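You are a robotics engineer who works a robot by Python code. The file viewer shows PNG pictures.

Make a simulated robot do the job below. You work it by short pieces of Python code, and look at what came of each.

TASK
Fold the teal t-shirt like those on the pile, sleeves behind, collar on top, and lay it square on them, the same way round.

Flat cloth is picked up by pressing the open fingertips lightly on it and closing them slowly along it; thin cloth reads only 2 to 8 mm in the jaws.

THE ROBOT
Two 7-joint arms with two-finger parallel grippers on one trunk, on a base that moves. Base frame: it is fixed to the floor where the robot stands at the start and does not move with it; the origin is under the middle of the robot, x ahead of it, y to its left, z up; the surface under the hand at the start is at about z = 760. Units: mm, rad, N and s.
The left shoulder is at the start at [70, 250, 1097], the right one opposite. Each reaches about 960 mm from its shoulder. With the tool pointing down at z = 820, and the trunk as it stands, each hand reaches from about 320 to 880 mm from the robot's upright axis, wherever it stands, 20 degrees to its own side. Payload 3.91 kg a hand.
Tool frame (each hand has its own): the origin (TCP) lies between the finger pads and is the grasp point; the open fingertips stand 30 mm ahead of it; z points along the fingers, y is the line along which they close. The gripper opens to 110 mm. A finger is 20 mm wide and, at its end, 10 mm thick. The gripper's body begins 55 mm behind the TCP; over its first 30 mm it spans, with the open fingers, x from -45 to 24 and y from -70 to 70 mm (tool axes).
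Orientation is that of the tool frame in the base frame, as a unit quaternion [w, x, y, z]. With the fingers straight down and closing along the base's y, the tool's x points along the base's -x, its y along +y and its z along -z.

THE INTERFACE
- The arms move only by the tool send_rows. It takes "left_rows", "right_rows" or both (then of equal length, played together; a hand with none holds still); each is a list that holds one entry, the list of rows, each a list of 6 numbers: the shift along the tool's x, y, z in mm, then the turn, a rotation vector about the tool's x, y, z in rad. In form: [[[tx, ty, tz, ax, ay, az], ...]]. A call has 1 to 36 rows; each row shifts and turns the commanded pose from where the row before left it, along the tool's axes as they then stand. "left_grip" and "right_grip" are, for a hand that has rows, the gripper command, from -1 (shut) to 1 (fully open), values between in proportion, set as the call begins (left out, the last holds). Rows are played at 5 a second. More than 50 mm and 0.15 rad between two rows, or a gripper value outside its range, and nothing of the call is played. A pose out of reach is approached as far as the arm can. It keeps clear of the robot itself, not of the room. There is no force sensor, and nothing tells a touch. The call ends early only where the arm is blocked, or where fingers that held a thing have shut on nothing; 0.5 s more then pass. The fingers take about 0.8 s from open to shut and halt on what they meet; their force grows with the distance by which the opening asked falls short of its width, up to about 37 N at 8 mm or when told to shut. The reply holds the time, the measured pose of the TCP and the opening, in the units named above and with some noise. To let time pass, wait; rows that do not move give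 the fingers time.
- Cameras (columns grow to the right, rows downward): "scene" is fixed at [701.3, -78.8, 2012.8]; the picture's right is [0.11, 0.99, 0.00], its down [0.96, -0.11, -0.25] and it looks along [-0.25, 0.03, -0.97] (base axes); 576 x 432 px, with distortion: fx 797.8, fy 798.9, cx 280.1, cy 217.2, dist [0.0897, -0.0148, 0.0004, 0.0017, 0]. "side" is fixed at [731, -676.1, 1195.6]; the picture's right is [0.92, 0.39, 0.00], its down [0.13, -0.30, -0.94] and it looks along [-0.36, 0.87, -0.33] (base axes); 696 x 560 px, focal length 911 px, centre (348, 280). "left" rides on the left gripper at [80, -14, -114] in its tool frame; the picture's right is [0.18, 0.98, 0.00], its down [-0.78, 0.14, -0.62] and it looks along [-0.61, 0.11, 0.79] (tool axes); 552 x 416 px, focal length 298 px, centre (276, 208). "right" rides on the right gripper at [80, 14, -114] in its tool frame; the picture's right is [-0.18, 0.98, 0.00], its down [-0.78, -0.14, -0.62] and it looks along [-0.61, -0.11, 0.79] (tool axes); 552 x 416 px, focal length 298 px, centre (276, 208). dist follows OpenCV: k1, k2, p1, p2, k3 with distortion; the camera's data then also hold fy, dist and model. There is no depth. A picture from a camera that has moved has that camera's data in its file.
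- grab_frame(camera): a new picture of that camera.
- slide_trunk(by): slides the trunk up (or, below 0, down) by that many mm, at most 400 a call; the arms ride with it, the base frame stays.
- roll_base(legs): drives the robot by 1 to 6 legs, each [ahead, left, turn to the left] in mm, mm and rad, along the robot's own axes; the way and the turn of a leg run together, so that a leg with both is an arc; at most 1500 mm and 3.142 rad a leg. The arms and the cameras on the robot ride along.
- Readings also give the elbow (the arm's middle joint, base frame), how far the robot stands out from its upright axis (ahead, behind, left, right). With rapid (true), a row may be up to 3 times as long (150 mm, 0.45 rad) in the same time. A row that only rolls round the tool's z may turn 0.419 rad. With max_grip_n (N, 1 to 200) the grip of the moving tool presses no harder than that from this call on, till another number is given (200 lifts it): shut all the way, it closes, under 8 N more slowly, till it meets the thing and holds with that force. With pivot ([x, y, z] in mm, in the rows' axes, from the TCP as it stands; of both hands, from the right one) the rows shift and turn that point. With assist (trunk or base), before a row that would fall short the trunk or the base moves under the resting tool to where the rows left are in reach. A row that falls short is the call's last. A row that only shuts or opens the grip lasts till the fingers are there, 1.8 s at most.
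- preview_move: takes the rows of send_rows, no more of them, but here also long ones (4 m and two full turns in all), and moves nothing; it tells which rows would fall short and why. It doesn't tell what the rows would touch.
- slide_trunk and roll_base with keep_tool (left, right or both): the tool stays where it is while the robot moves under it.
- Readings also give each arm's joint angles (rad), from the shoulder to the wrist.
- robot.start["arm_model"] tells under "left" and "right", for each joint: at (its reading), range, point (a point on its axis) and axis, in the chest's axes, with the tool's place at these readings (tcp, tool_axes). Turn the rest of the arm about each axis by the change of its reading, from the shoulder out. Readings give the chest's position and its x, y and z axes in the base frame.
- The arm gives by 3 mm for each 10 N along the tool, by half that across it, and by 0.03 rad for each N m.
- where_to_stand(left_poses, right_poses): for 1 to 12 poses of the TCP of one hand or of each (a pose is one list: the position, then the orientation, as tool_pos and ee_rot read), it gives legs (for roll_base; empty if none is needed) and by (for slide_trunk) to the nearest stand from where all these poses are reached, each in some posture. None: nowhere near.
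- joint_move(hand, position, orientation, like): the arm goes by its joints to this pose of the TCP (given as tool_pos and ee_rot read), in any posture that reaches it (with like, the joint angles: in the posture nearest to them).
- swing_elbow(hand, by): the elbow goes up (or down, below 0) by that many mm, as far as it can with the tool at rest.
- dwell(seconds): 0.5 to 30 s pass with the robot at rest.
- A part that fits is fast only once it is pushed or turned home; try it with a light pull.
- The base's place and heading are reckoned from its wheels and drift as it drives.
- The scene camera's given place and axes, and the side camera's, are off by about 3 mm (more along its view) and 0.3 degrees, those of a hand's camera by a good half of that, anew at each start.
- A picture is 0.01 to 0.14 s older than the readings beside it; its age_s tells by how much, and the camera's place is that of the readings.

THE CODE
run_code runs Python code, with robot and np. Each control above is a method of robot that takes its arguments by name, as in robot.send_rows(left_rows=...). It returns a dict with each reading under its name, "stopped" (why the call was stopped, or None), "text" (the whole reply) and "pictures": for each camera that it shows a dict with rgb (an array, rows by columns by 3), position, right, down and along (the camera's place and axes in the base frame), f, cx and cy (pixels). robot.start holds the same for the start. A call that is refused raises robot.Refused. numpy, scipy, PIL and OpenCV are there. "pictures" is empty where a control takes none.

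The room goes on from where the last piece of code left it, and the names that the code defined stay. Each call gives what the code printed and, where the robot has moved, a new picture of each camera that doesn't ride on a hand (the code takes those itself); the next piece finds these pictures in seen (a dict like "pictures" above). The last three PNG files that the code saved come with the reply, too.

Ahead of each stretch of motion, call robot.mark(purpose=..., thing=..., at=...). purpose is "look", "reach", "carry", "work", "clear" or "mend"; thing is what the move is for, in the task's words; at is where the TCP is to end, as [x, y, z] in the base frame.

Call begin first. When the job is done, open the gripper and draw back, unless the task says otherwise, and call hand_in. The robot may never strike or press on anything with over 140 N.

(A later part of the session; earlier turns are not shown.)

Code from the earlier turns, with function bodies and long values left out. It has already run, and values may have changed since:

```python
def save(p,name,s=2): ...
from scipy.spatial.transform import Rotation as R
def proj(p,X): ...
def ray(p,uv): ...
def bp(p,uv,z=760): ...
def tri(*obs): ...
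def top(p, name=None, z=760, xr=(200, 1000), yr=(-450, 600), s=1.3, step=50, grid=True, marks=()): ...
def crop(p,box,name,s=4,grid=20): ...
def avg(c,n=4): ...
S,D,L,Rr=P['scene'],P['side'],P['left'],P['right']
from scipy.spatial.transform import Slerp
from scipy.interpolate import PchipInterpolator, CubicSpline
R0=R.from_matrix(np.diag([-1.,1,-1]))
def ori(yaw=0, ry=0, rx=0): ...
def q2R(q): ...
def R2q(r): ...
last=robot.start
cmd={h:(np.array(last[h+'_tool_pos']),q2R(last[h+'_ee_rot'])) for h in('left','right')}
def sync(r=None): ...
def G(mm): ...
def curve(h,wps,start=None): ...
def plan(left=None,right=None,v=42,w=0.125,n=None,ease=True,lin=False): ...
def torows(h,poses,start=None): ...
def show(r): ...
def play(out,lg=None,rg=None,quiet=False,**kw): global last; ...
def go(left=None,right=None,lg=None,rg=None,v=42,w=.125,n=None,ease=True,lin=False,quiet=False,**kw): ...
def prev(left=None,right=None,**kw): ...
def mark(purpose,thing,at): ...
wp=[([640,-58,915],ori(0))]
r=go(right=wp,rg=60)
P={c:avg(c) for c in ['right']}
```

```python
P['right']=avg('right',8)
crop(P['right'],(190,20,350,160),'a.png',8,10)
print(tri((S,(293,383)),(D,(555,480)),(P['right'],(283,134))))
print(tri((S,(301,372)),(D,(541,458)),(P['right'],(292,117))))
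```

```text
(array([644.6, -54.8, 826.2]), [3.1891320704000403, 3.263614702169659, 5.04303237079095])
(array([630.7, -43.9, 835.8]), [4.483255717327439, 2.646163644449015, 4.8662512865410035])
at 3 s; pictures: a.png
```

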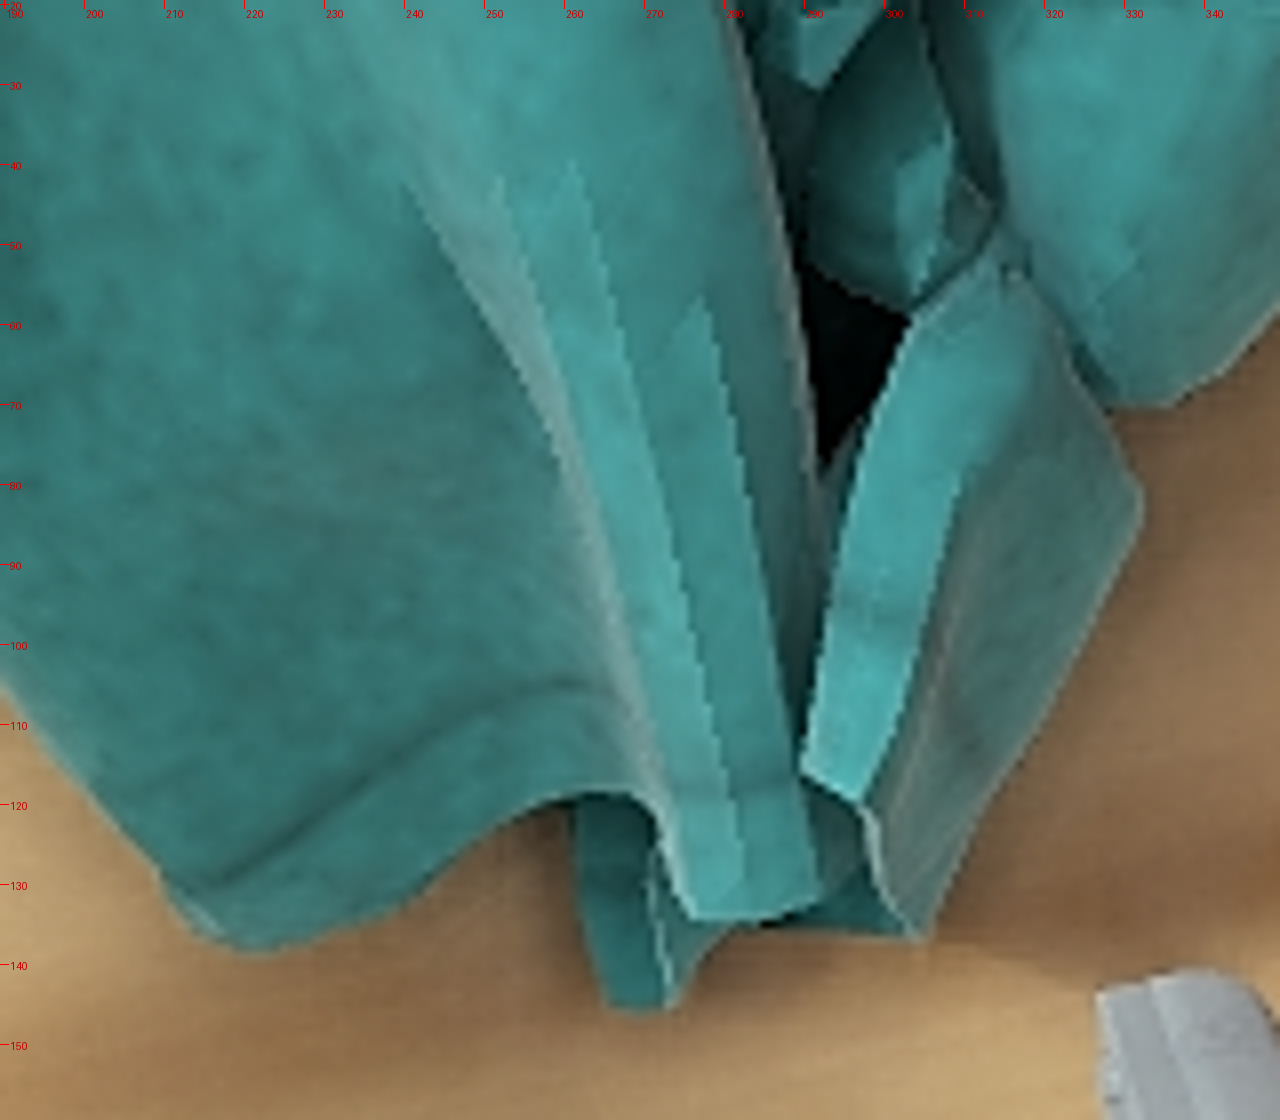

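```python
wl=[([575,50,900],ori(-80))]; wr=[([560,-120,920],ori(20)),([490,-155,900],ori(42))]
prev(left=wl,right=wr)
mark('reach','sleeves of the teal t-shirt',[490,-155,900])
r=go(left=wl,right=wr,lg=70,rg=60)
print(r['text'])
P={c:avg(c) for c in ['right','left']}
save(P['right'],'a.png',2.5);save(P['left'],'b.png',2.5)
```

```text
13 rows: every row is in reach
t 5.8 stopped: None
  left [574.4, 50.6, 899.3] gap 70.1 err [-0.6  0.6 -0.7] 0.004 elbow [441.0, 395.9, 1133.8] q [1.68, 0.42, -1.72, 1.7, 1.65, -1.45, -0.13]
  right [488.3, -154.9, 900.9] gap 59.8 err [-1.7  0.1  0.9] 0.003 elbow [376.0, -509.0, 1106.1] q [1.61, 0.75, -1.62, 2.08, -1.57, 1.54, -2.55]
t: 5.8
left_tool_pos: [574.4, 50.6, 899.3]
left_ee_rot: [0.001, 0.644, 0.765, 0.001]
left_finger_gap: 70.1
left_joint angles: [1.682, 0.422, -1.724, 1.703, 1.651, -1.45, -0.129]
left_elbow: [441.0, 395.9, 1133.8]
right_tool_pos: [488.3, -154.9, 900.9]
right_ee_rot: [0.001, -0.359, 0.933, 0.0]
right_finger_gap: 59.8
right_joint angles: [1.606, 0.752, -1.618, 2.08, -1.566, 1.536, -2.548]
right_elbow: [376.0, -509.0, 1106.1]
left joints allow a turn about the tool's z of: [2.793, -3.142]
right joints allow a turn about the tool's z of: [5.585, -0.349]
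trunk travel left (down, up): [-532.0, 408.0]
robot x, y, heading: [-1.2, -1.5, 0.002]
stands out: [630.0, 290.0, 470.0, 580.0]
chest position: [4.5, -0.4, 1095.7]
chest axes: [[1.0, 0.0, -0.0041], [0.0, 1.0, 0.0004], [0.0041, -0.0004, 1.0]]
at 6 s; pictures: scene, side, a.png, b.png
```

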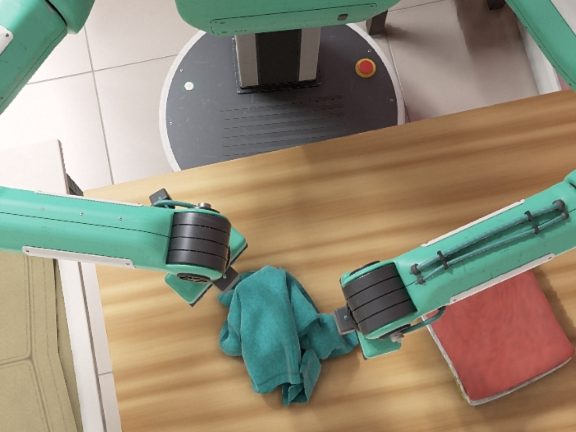

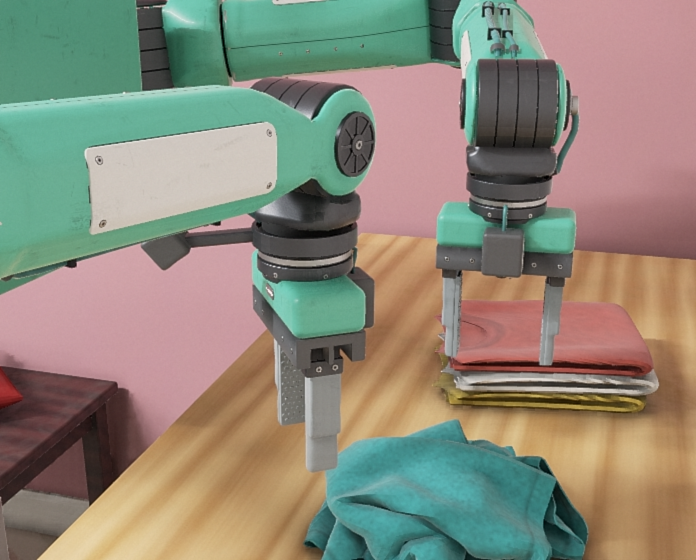

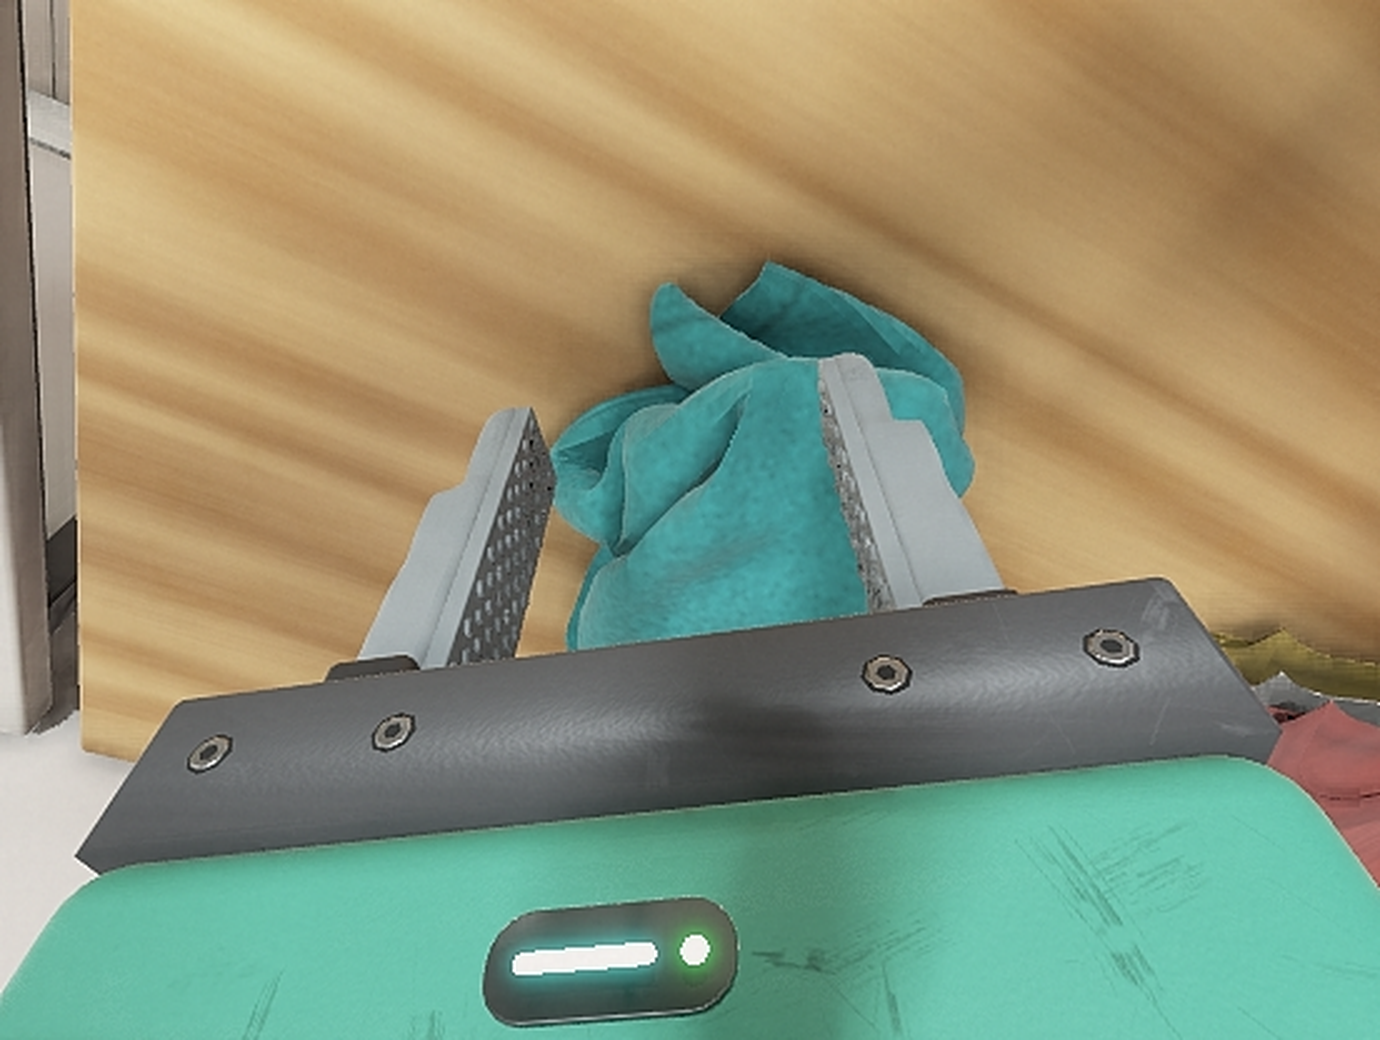

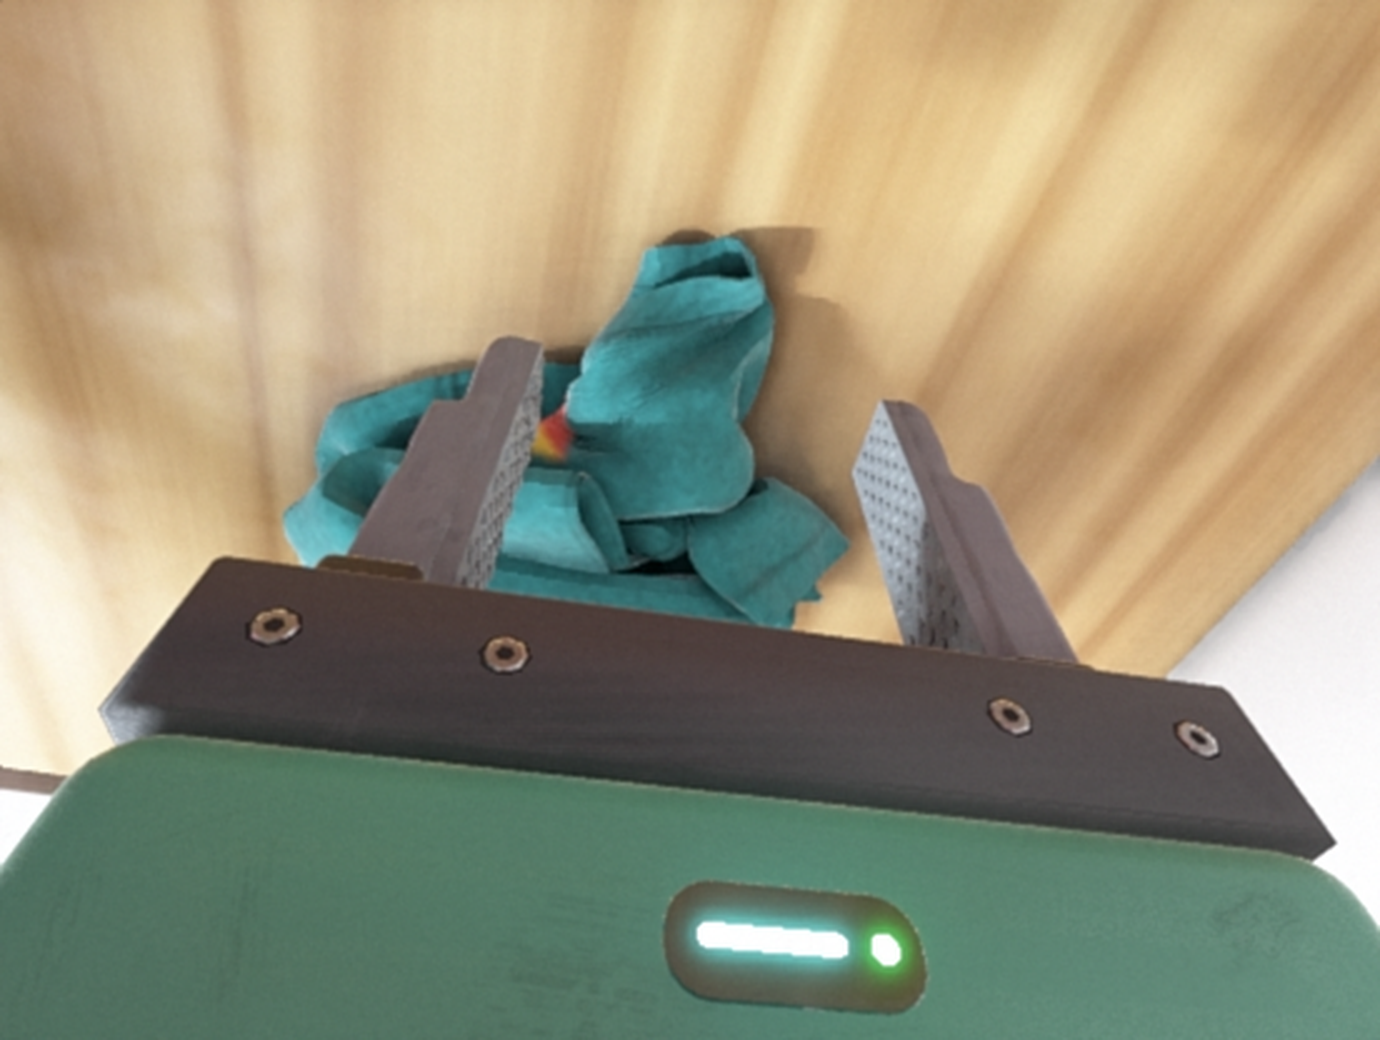

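```python
P={c:avg(c,6) for c in ['right','left','scene','side']}
crop(P['right'],(210,90,400,230),'a.png',7,10);crop(P['left'],(190,80,350,250),'b.png',7,10)
print('lobe1',tri((S,(231.5,277)),(Rr,(340,65)),(P['right'],(307,105))))
print('lobe2',tri((S,(217,294)),(Rr,(321,90)),(P['right'],(267,113)),(D,(304,543))))
print('left tip',tri((S,(361,338)),(L,(215,28)),(P['left'],(305,117))))
print('left tip2',tri((S,(351,320)),(Rr,(484,112)),(P['left'],(260,99))))
P1=dict(P)
```

```text
lobe1 (array([ 472.1, -134. ,  784.4]), [5.978664696019413, 2.8904804988037442, 3.442833471959699])
lobe2 (array([ 490.5, -160. ,  794. ]), [7.8740458588281, 2.6037279708228747, 2.717307613709897, 9.492423110849607])
left tip (array([588.6,  59. , 806. ]), [3.424754937913032, 3.7280682247467922, 4.516826161890158])
left tip2 (array([560.4,  47. , 773.9]), [5.7213862829266535, 5.838154895668471, 2.778880384786767])
at 6 s; pictures: a.png, b.png
```

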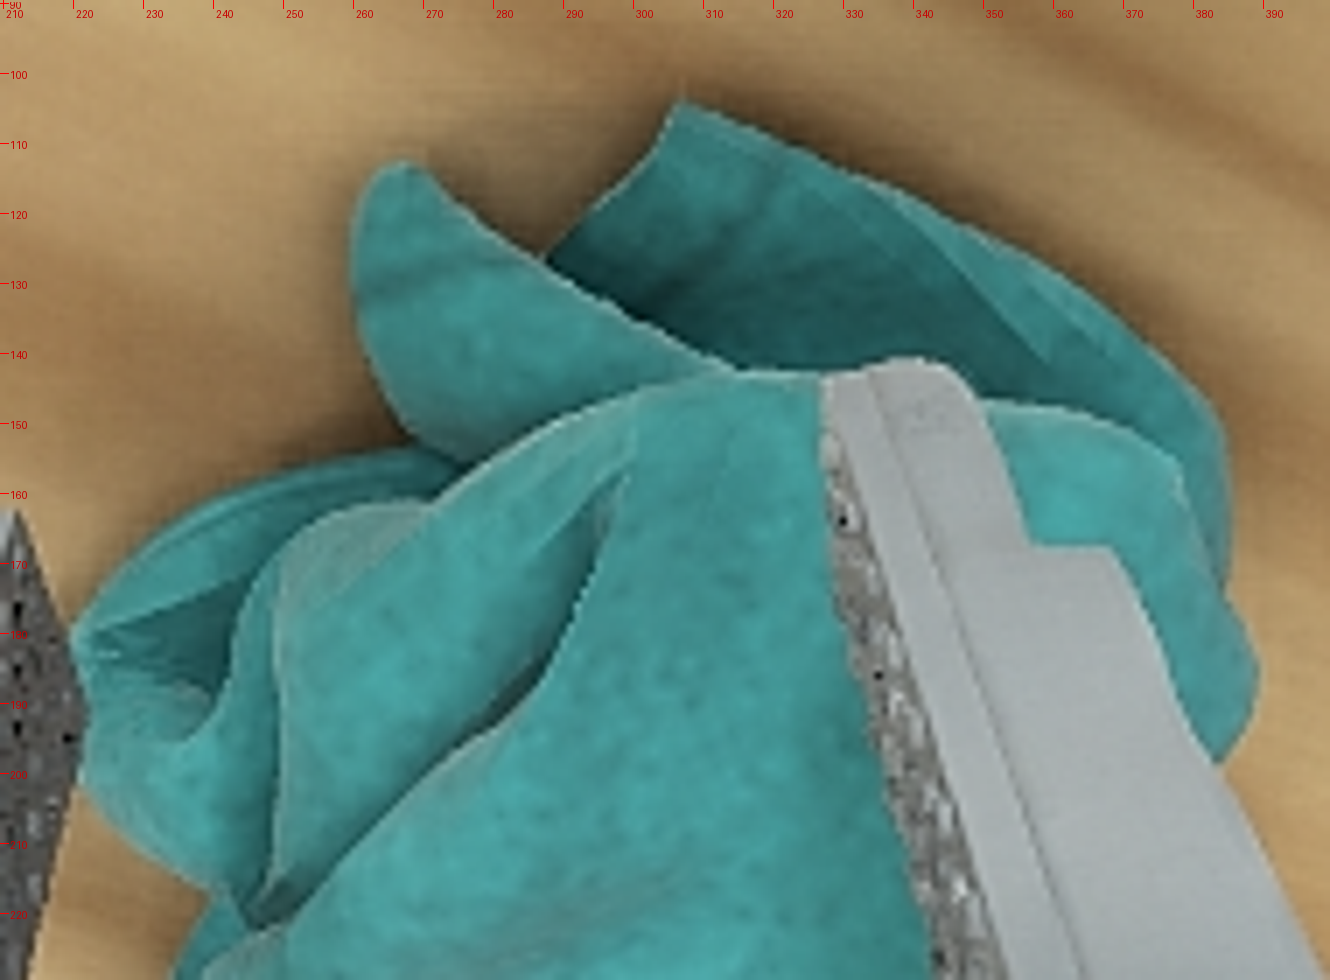

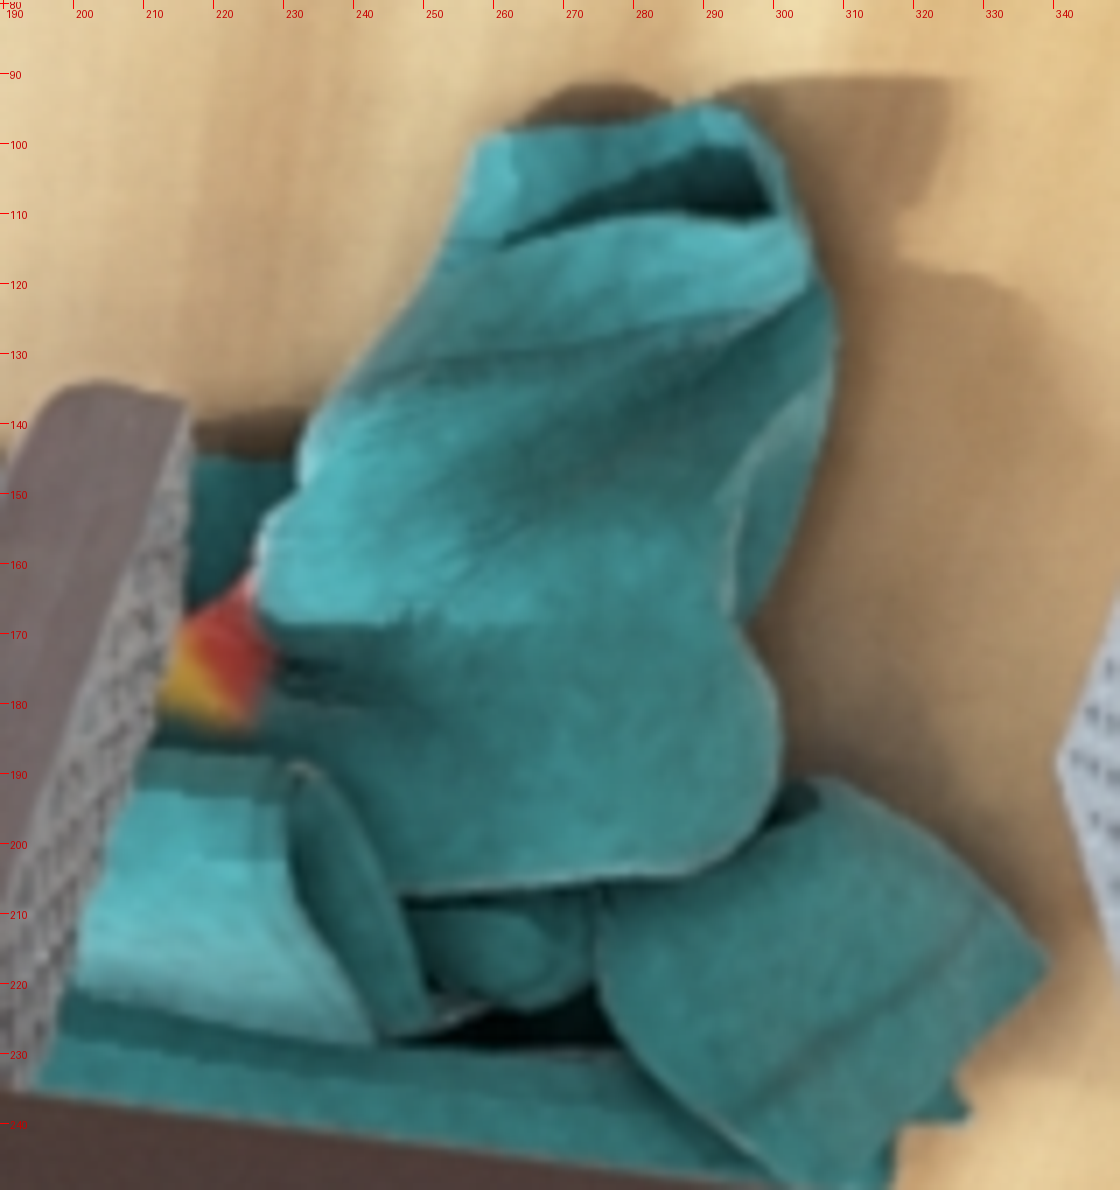

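```python
print('lobe1',tri((Rr,(340,65)),(P['right'],(307,104))))
print('lobe2',tri((Rr,(321,90)),(P['right'],(267,113))))
print('lobe2 base',tri((Rr,(338,110)),(P['right'],(272,155))))
print('top corner',tri((Rr,(354,92)),(P['right'],(300,147))))
print('left tip',tri((L,(214,29)),(P['left'],(305,117))))
print('left tip3',tri((L,(220,20)),(P['left'],(294,96))))
top(P['right'],'a.png',z=790,xr=(400,620),yr=(-230,0),s=4,step=20)
top(P['left'],'b.png',z=790,xr=(480,680),yr=(-60,120),s=4,step=20)
```

```text
lobe1 (array([ 473.9, -136.3,  781.8]), [0.7293610015520952, 0.7293610015522216])
lobe2 (array([ 491.3, -161.8,  799.2]), [0.12787790171859698, 0.12787790171858143])
lobe2 base (array([ 507.2, -147.8,  824.8]), [0.25184299133780924, 0.2518429913379534])
top corner (array([ 502.3, -124.2,  794.7]), [0.48058149382195375, 0.48058149382182963])
left tip (array([586.4,  64.6, 826. ]), [2.43015002187839, 2.430150021878373])
left tip3 (array([579.9,  66.5, 795.3]), [2.2581378085161794, 2.258137808516056])
at 6 s; pictures: a.png, b.png
```

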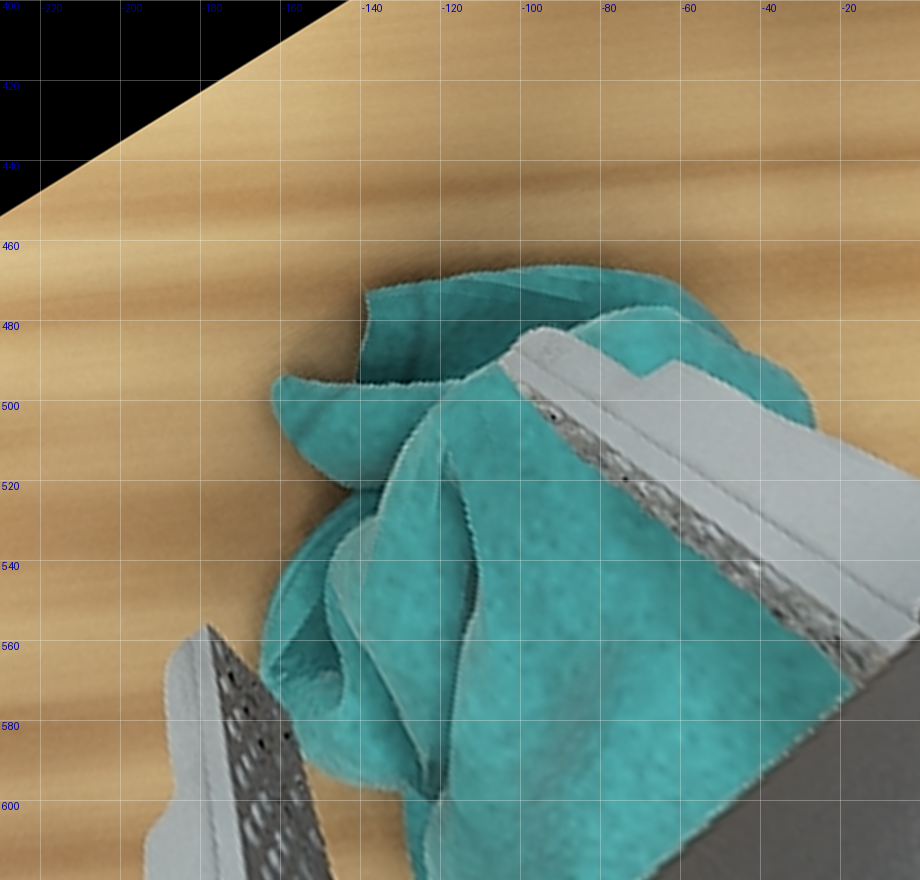

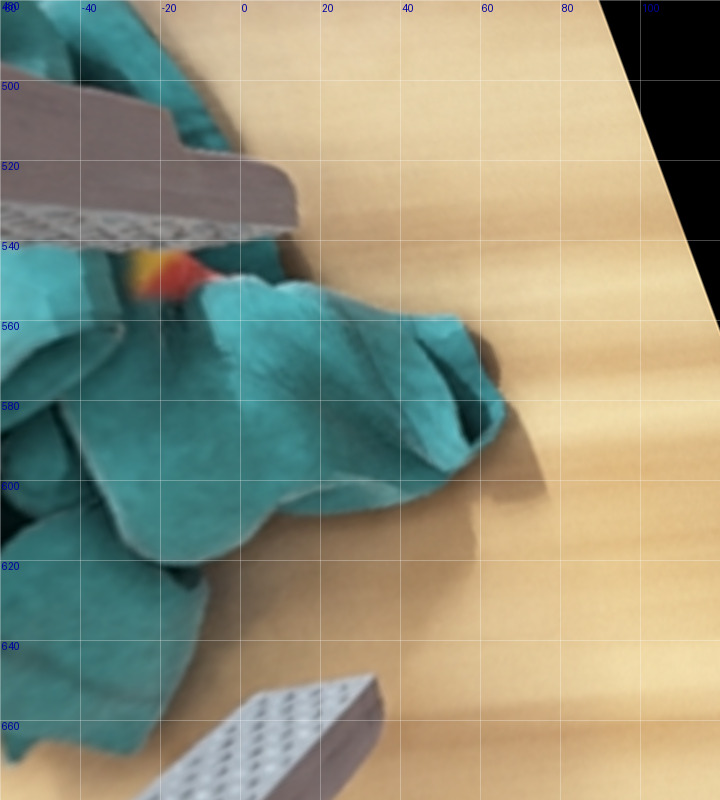

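```python
mark('reach','sleeves of the teal t-shirt',[499,-152,806])
r=go(left=[([578,46,850],ori(-80)),([578,46,801],ori(-80))],right=[([498,-153,855],ori(56)),([498,-152,806],ori(56))],rg=38,v=32)
P={c:avg(c,2) for c in ['right','left']}
save(P['right'],'a.png',2);save(P['left'],'b.png',2)
```

```text
t 8.0 stopped: None
  left [577.2, 47.1, 801.8] gap 70.1 err [-0.8  1.1  0.8] 0.003 elbow [448.0, 383.0, 1088.0] q [1.56, 0.39, -1.82, 1.65, 1.54, -1.32, -0.13]
  right [496.7, -151.6, 807.6] gap 37.8 err [-1.3  0.4  1.6] 0.006 elbow [381.7, -499.0, 1062.8] q [1.47, 0.72, -1.72, 2.02, -1.74, 1.41, -2.8]
at 8 s; pictures: scene, side, a.png, b.png
```

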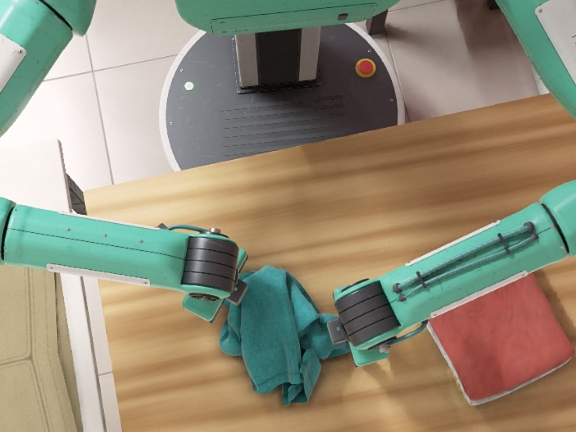

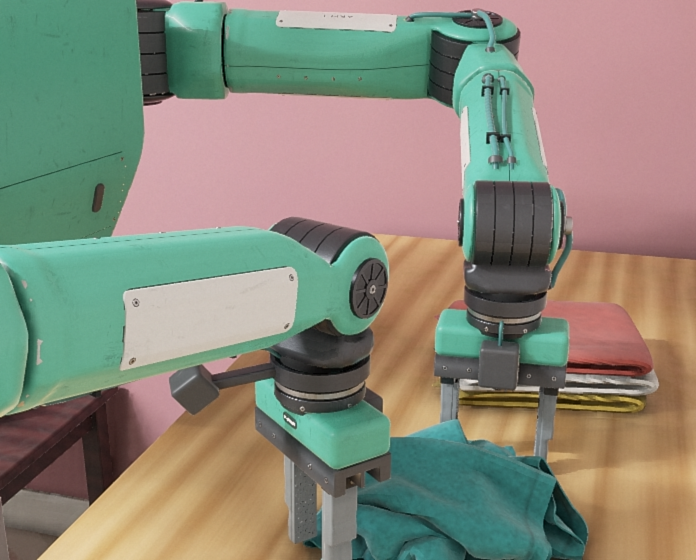

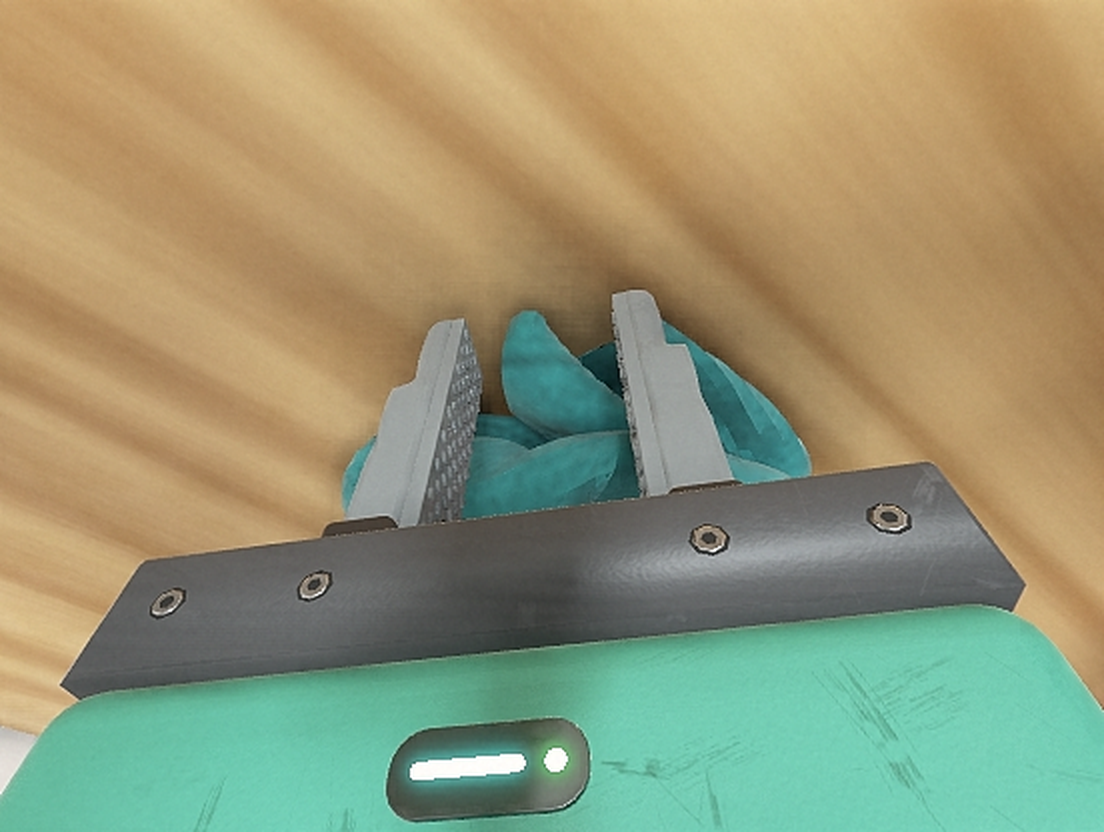

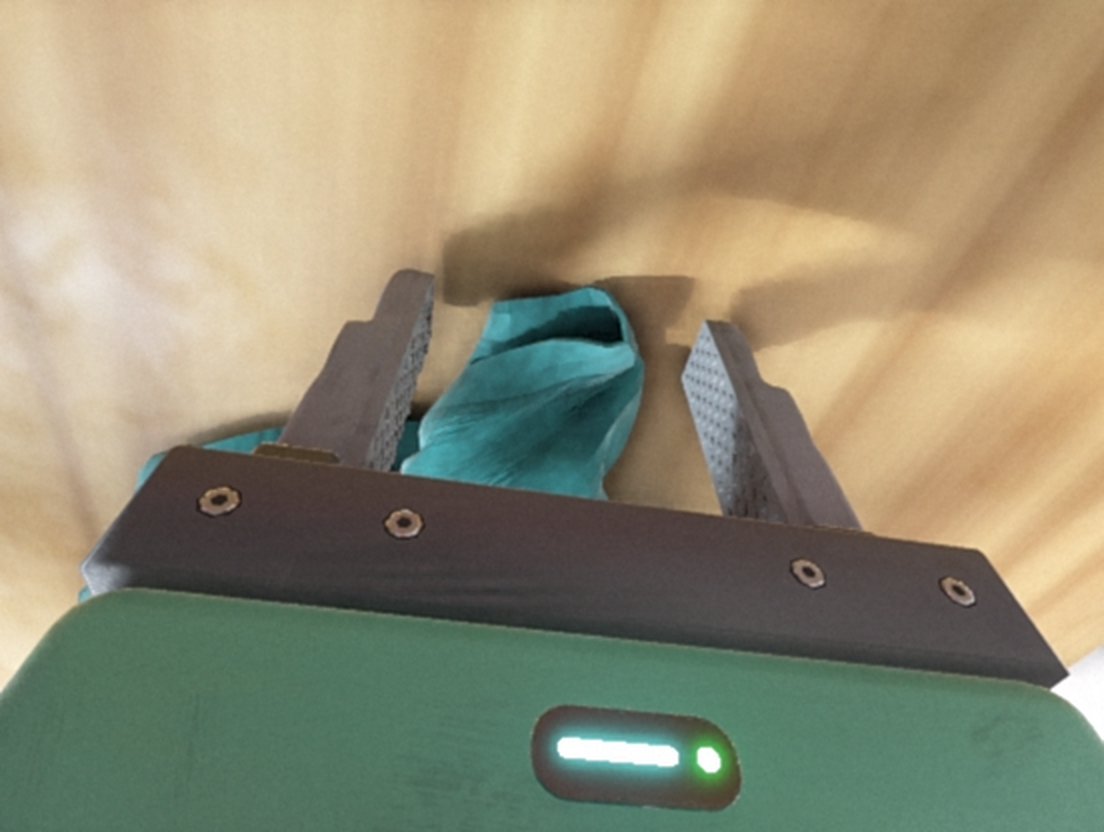

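```python
def grip(lg=None,rg=None,n=1,**kw):
    out={h:[cmd[h]]*n for h,g in(('left',lg),('right',rg)) if g is not None}
    return play(out,lg,rg,**kw)
r=grip(0,0)
if min(r['left_finger_gap'],r['right_finger_gap'])>0.8:
    mark('work','teal t-shirt (lift it open)',[500,-160,1130])
    r=go(left=[([570,48,900],ori(-80)),([540,60,1130],ori(-80))],right=[([495,-155,905],ori(56)),([500,-160,1130],ori(50))],v=36)
P={c:avg(c,2) for c in ['right','left']}
save(P['right'],'a.png',2);save(P['left'],'b.png',2)
```

```text
t 9.4 stopped: None
  left [576.2, 46.2, 802.3] gap 1.9 err [-1.8  0.2  1.3] 0.003 elbow [448.0, 383.0, 1088.0] q [1.56, 0.39, -1.82, 1.66, 1.53, -1.32, -0.12]
  right [496.7, -152.0, 807.7] gap 0.0 err [-1.3  0.   1.7] 0.007 elbow [381.7, -499.0, 1062.8] q [1.47, 0.72, -1.72, 2.02, -1.73, 1.41, -2.81]
at 10 s; pictures: scene, side, a.png, b.png
```

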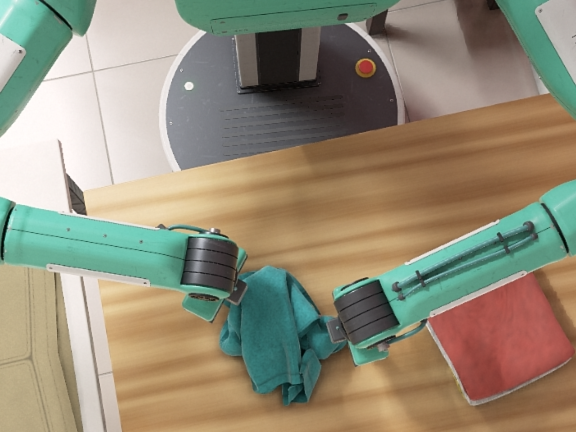

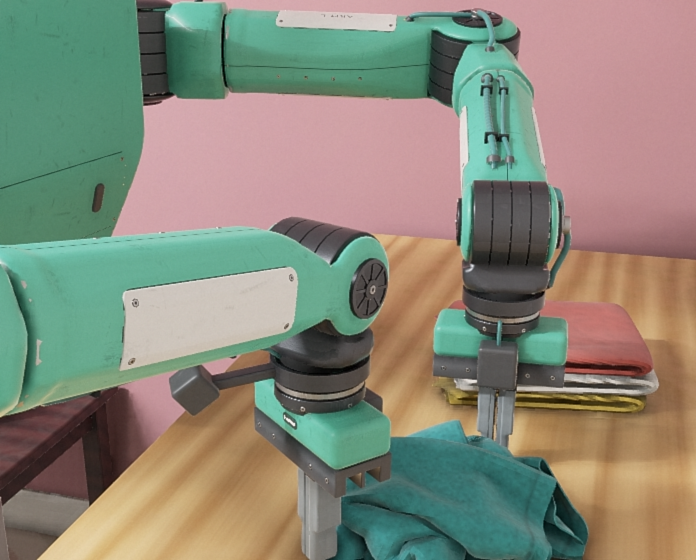

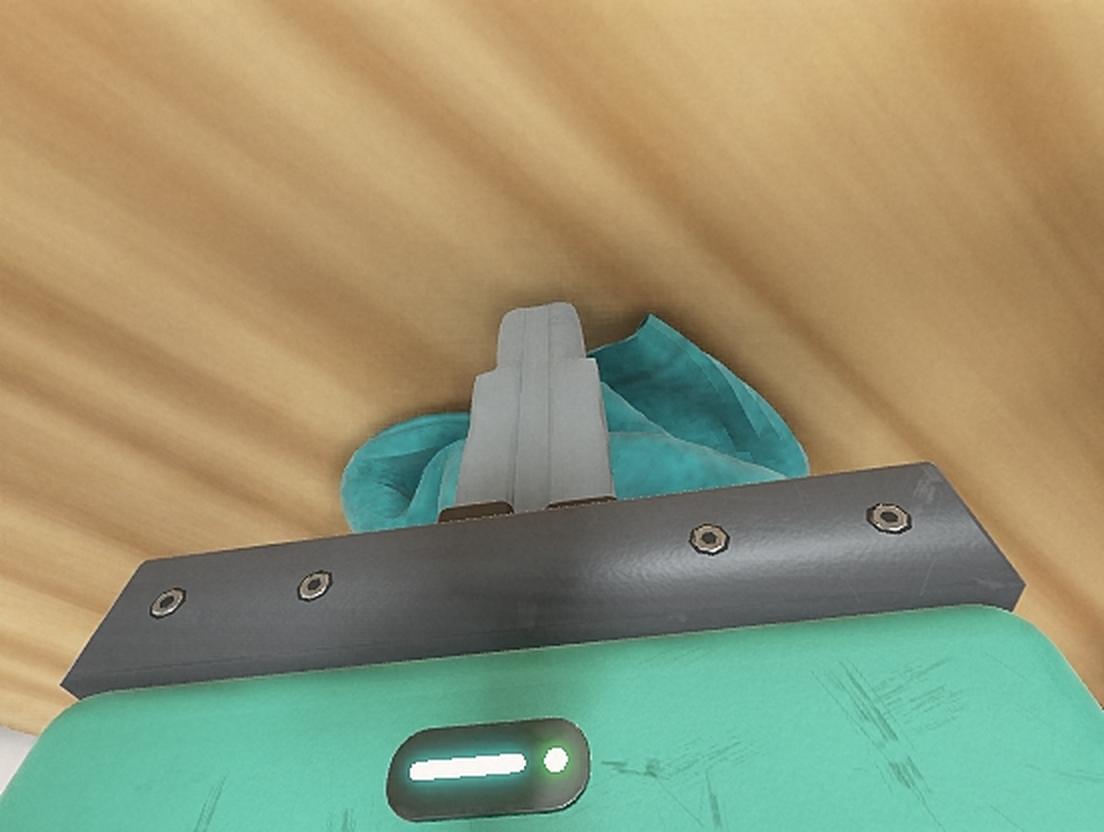

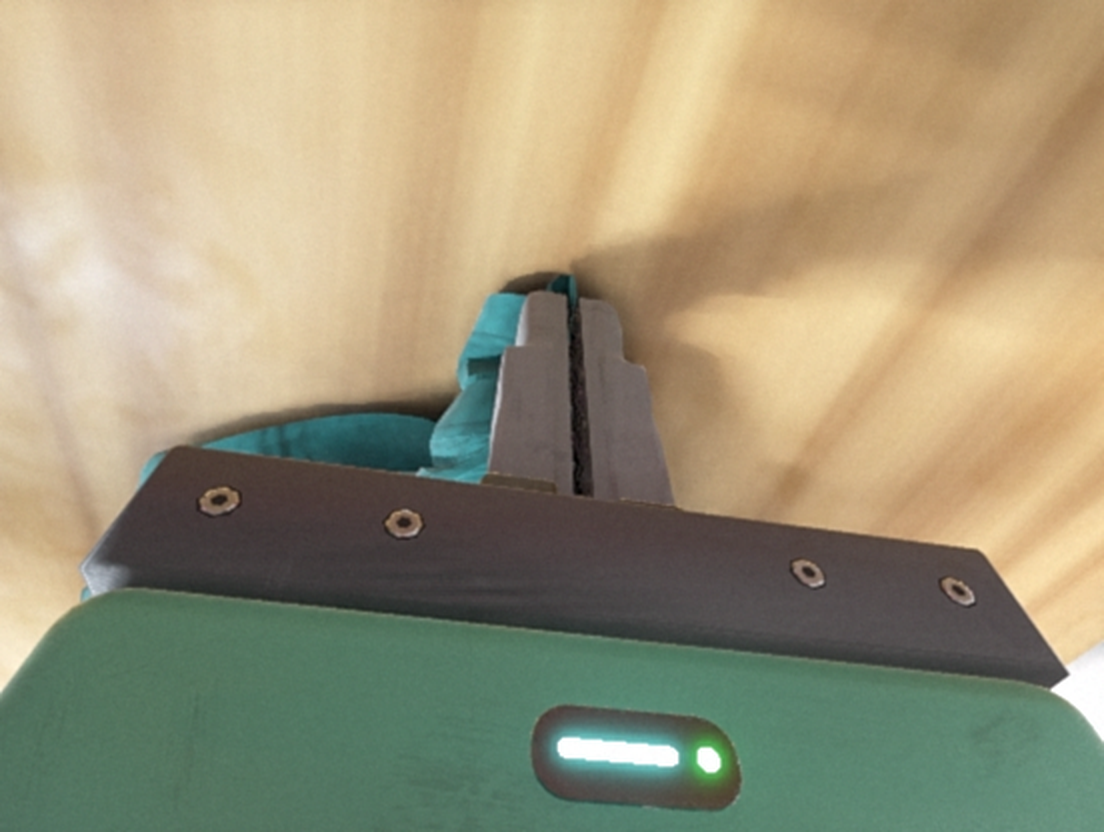

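```python
mark('work','teal t-shirt (lift it open)',[500,-160,960])
r=go(left=[([572,48,880],ori(-80)),([560,52,960],ori(-80))],right=[([497,-153,885],ori(56)),([498,-156,960],ori(54))],v=32)
P={c:avg(c,2) for c in ['right','left']}
save(P['right'],'a.png',2);save(P['left'],'b.png',2)
```

```text
t 12.6 stopped: None
  left [559.3, 52.3, 960.9] gap 1.9 err [-0.7  0.3  0.9] 0.002 elbow [433.1, 402.0, 1168.2] q [1.77, 0.44, -1.67, 1.75, 1.74, -1.52, -0.1]
  right [497.4, -155.7, 961.1] gap 0.0 err [-0.6  0.3  1.1] 0.007 elbow [375.0, -507.1, 1137.1] q [1.7, 0.74, -1.57, 2.04, -1.44, 1.6, -2.79]
at 13 s; pictures: scene, side, a.png, b.png
```

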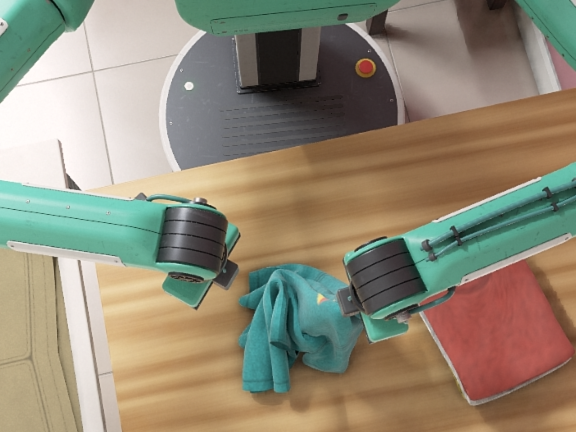

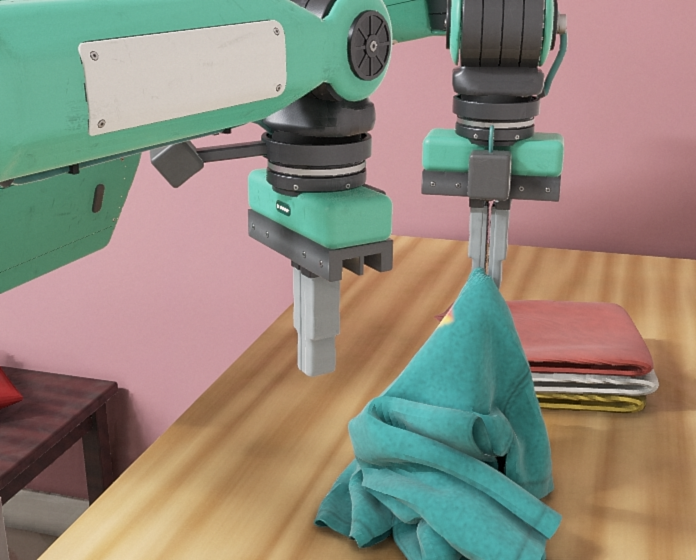

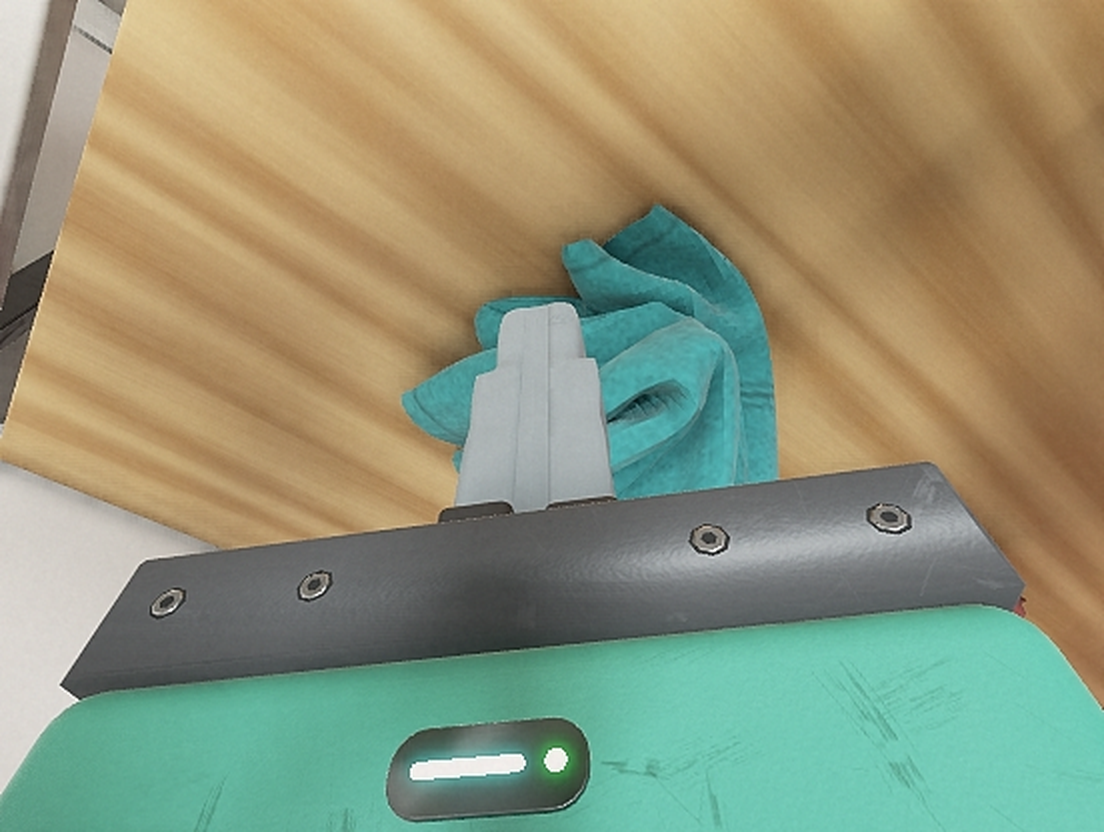

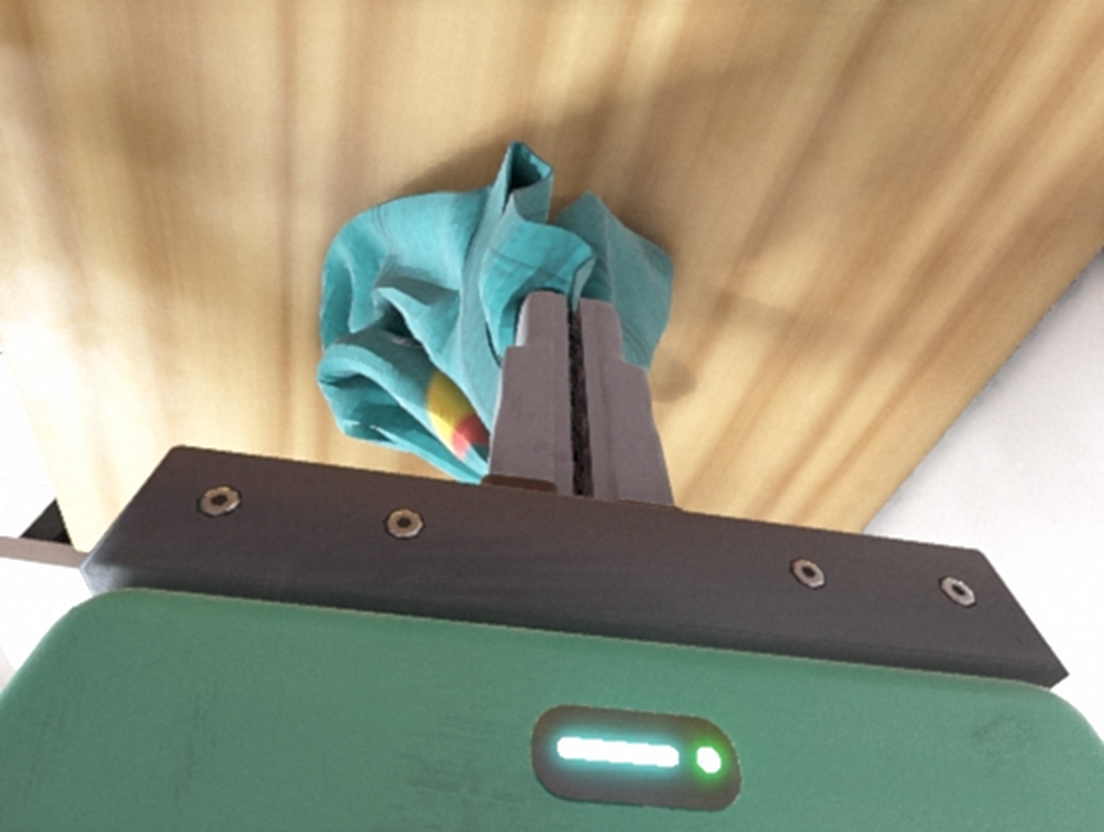

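```python
P={c:avg(c,6) for c in ['right','left','scene','side']};P2=dict(P)
crop(P['left'],(150,60,350,250),'a.png',6,10);crop(P['side'],(300,240,580,560),'b.png',3.5,20);crop(P['scene'],(220,240,400,410),'c.png',6,10)
```

```text
at 13 s; pictures: a.png, b.png, c.png
```

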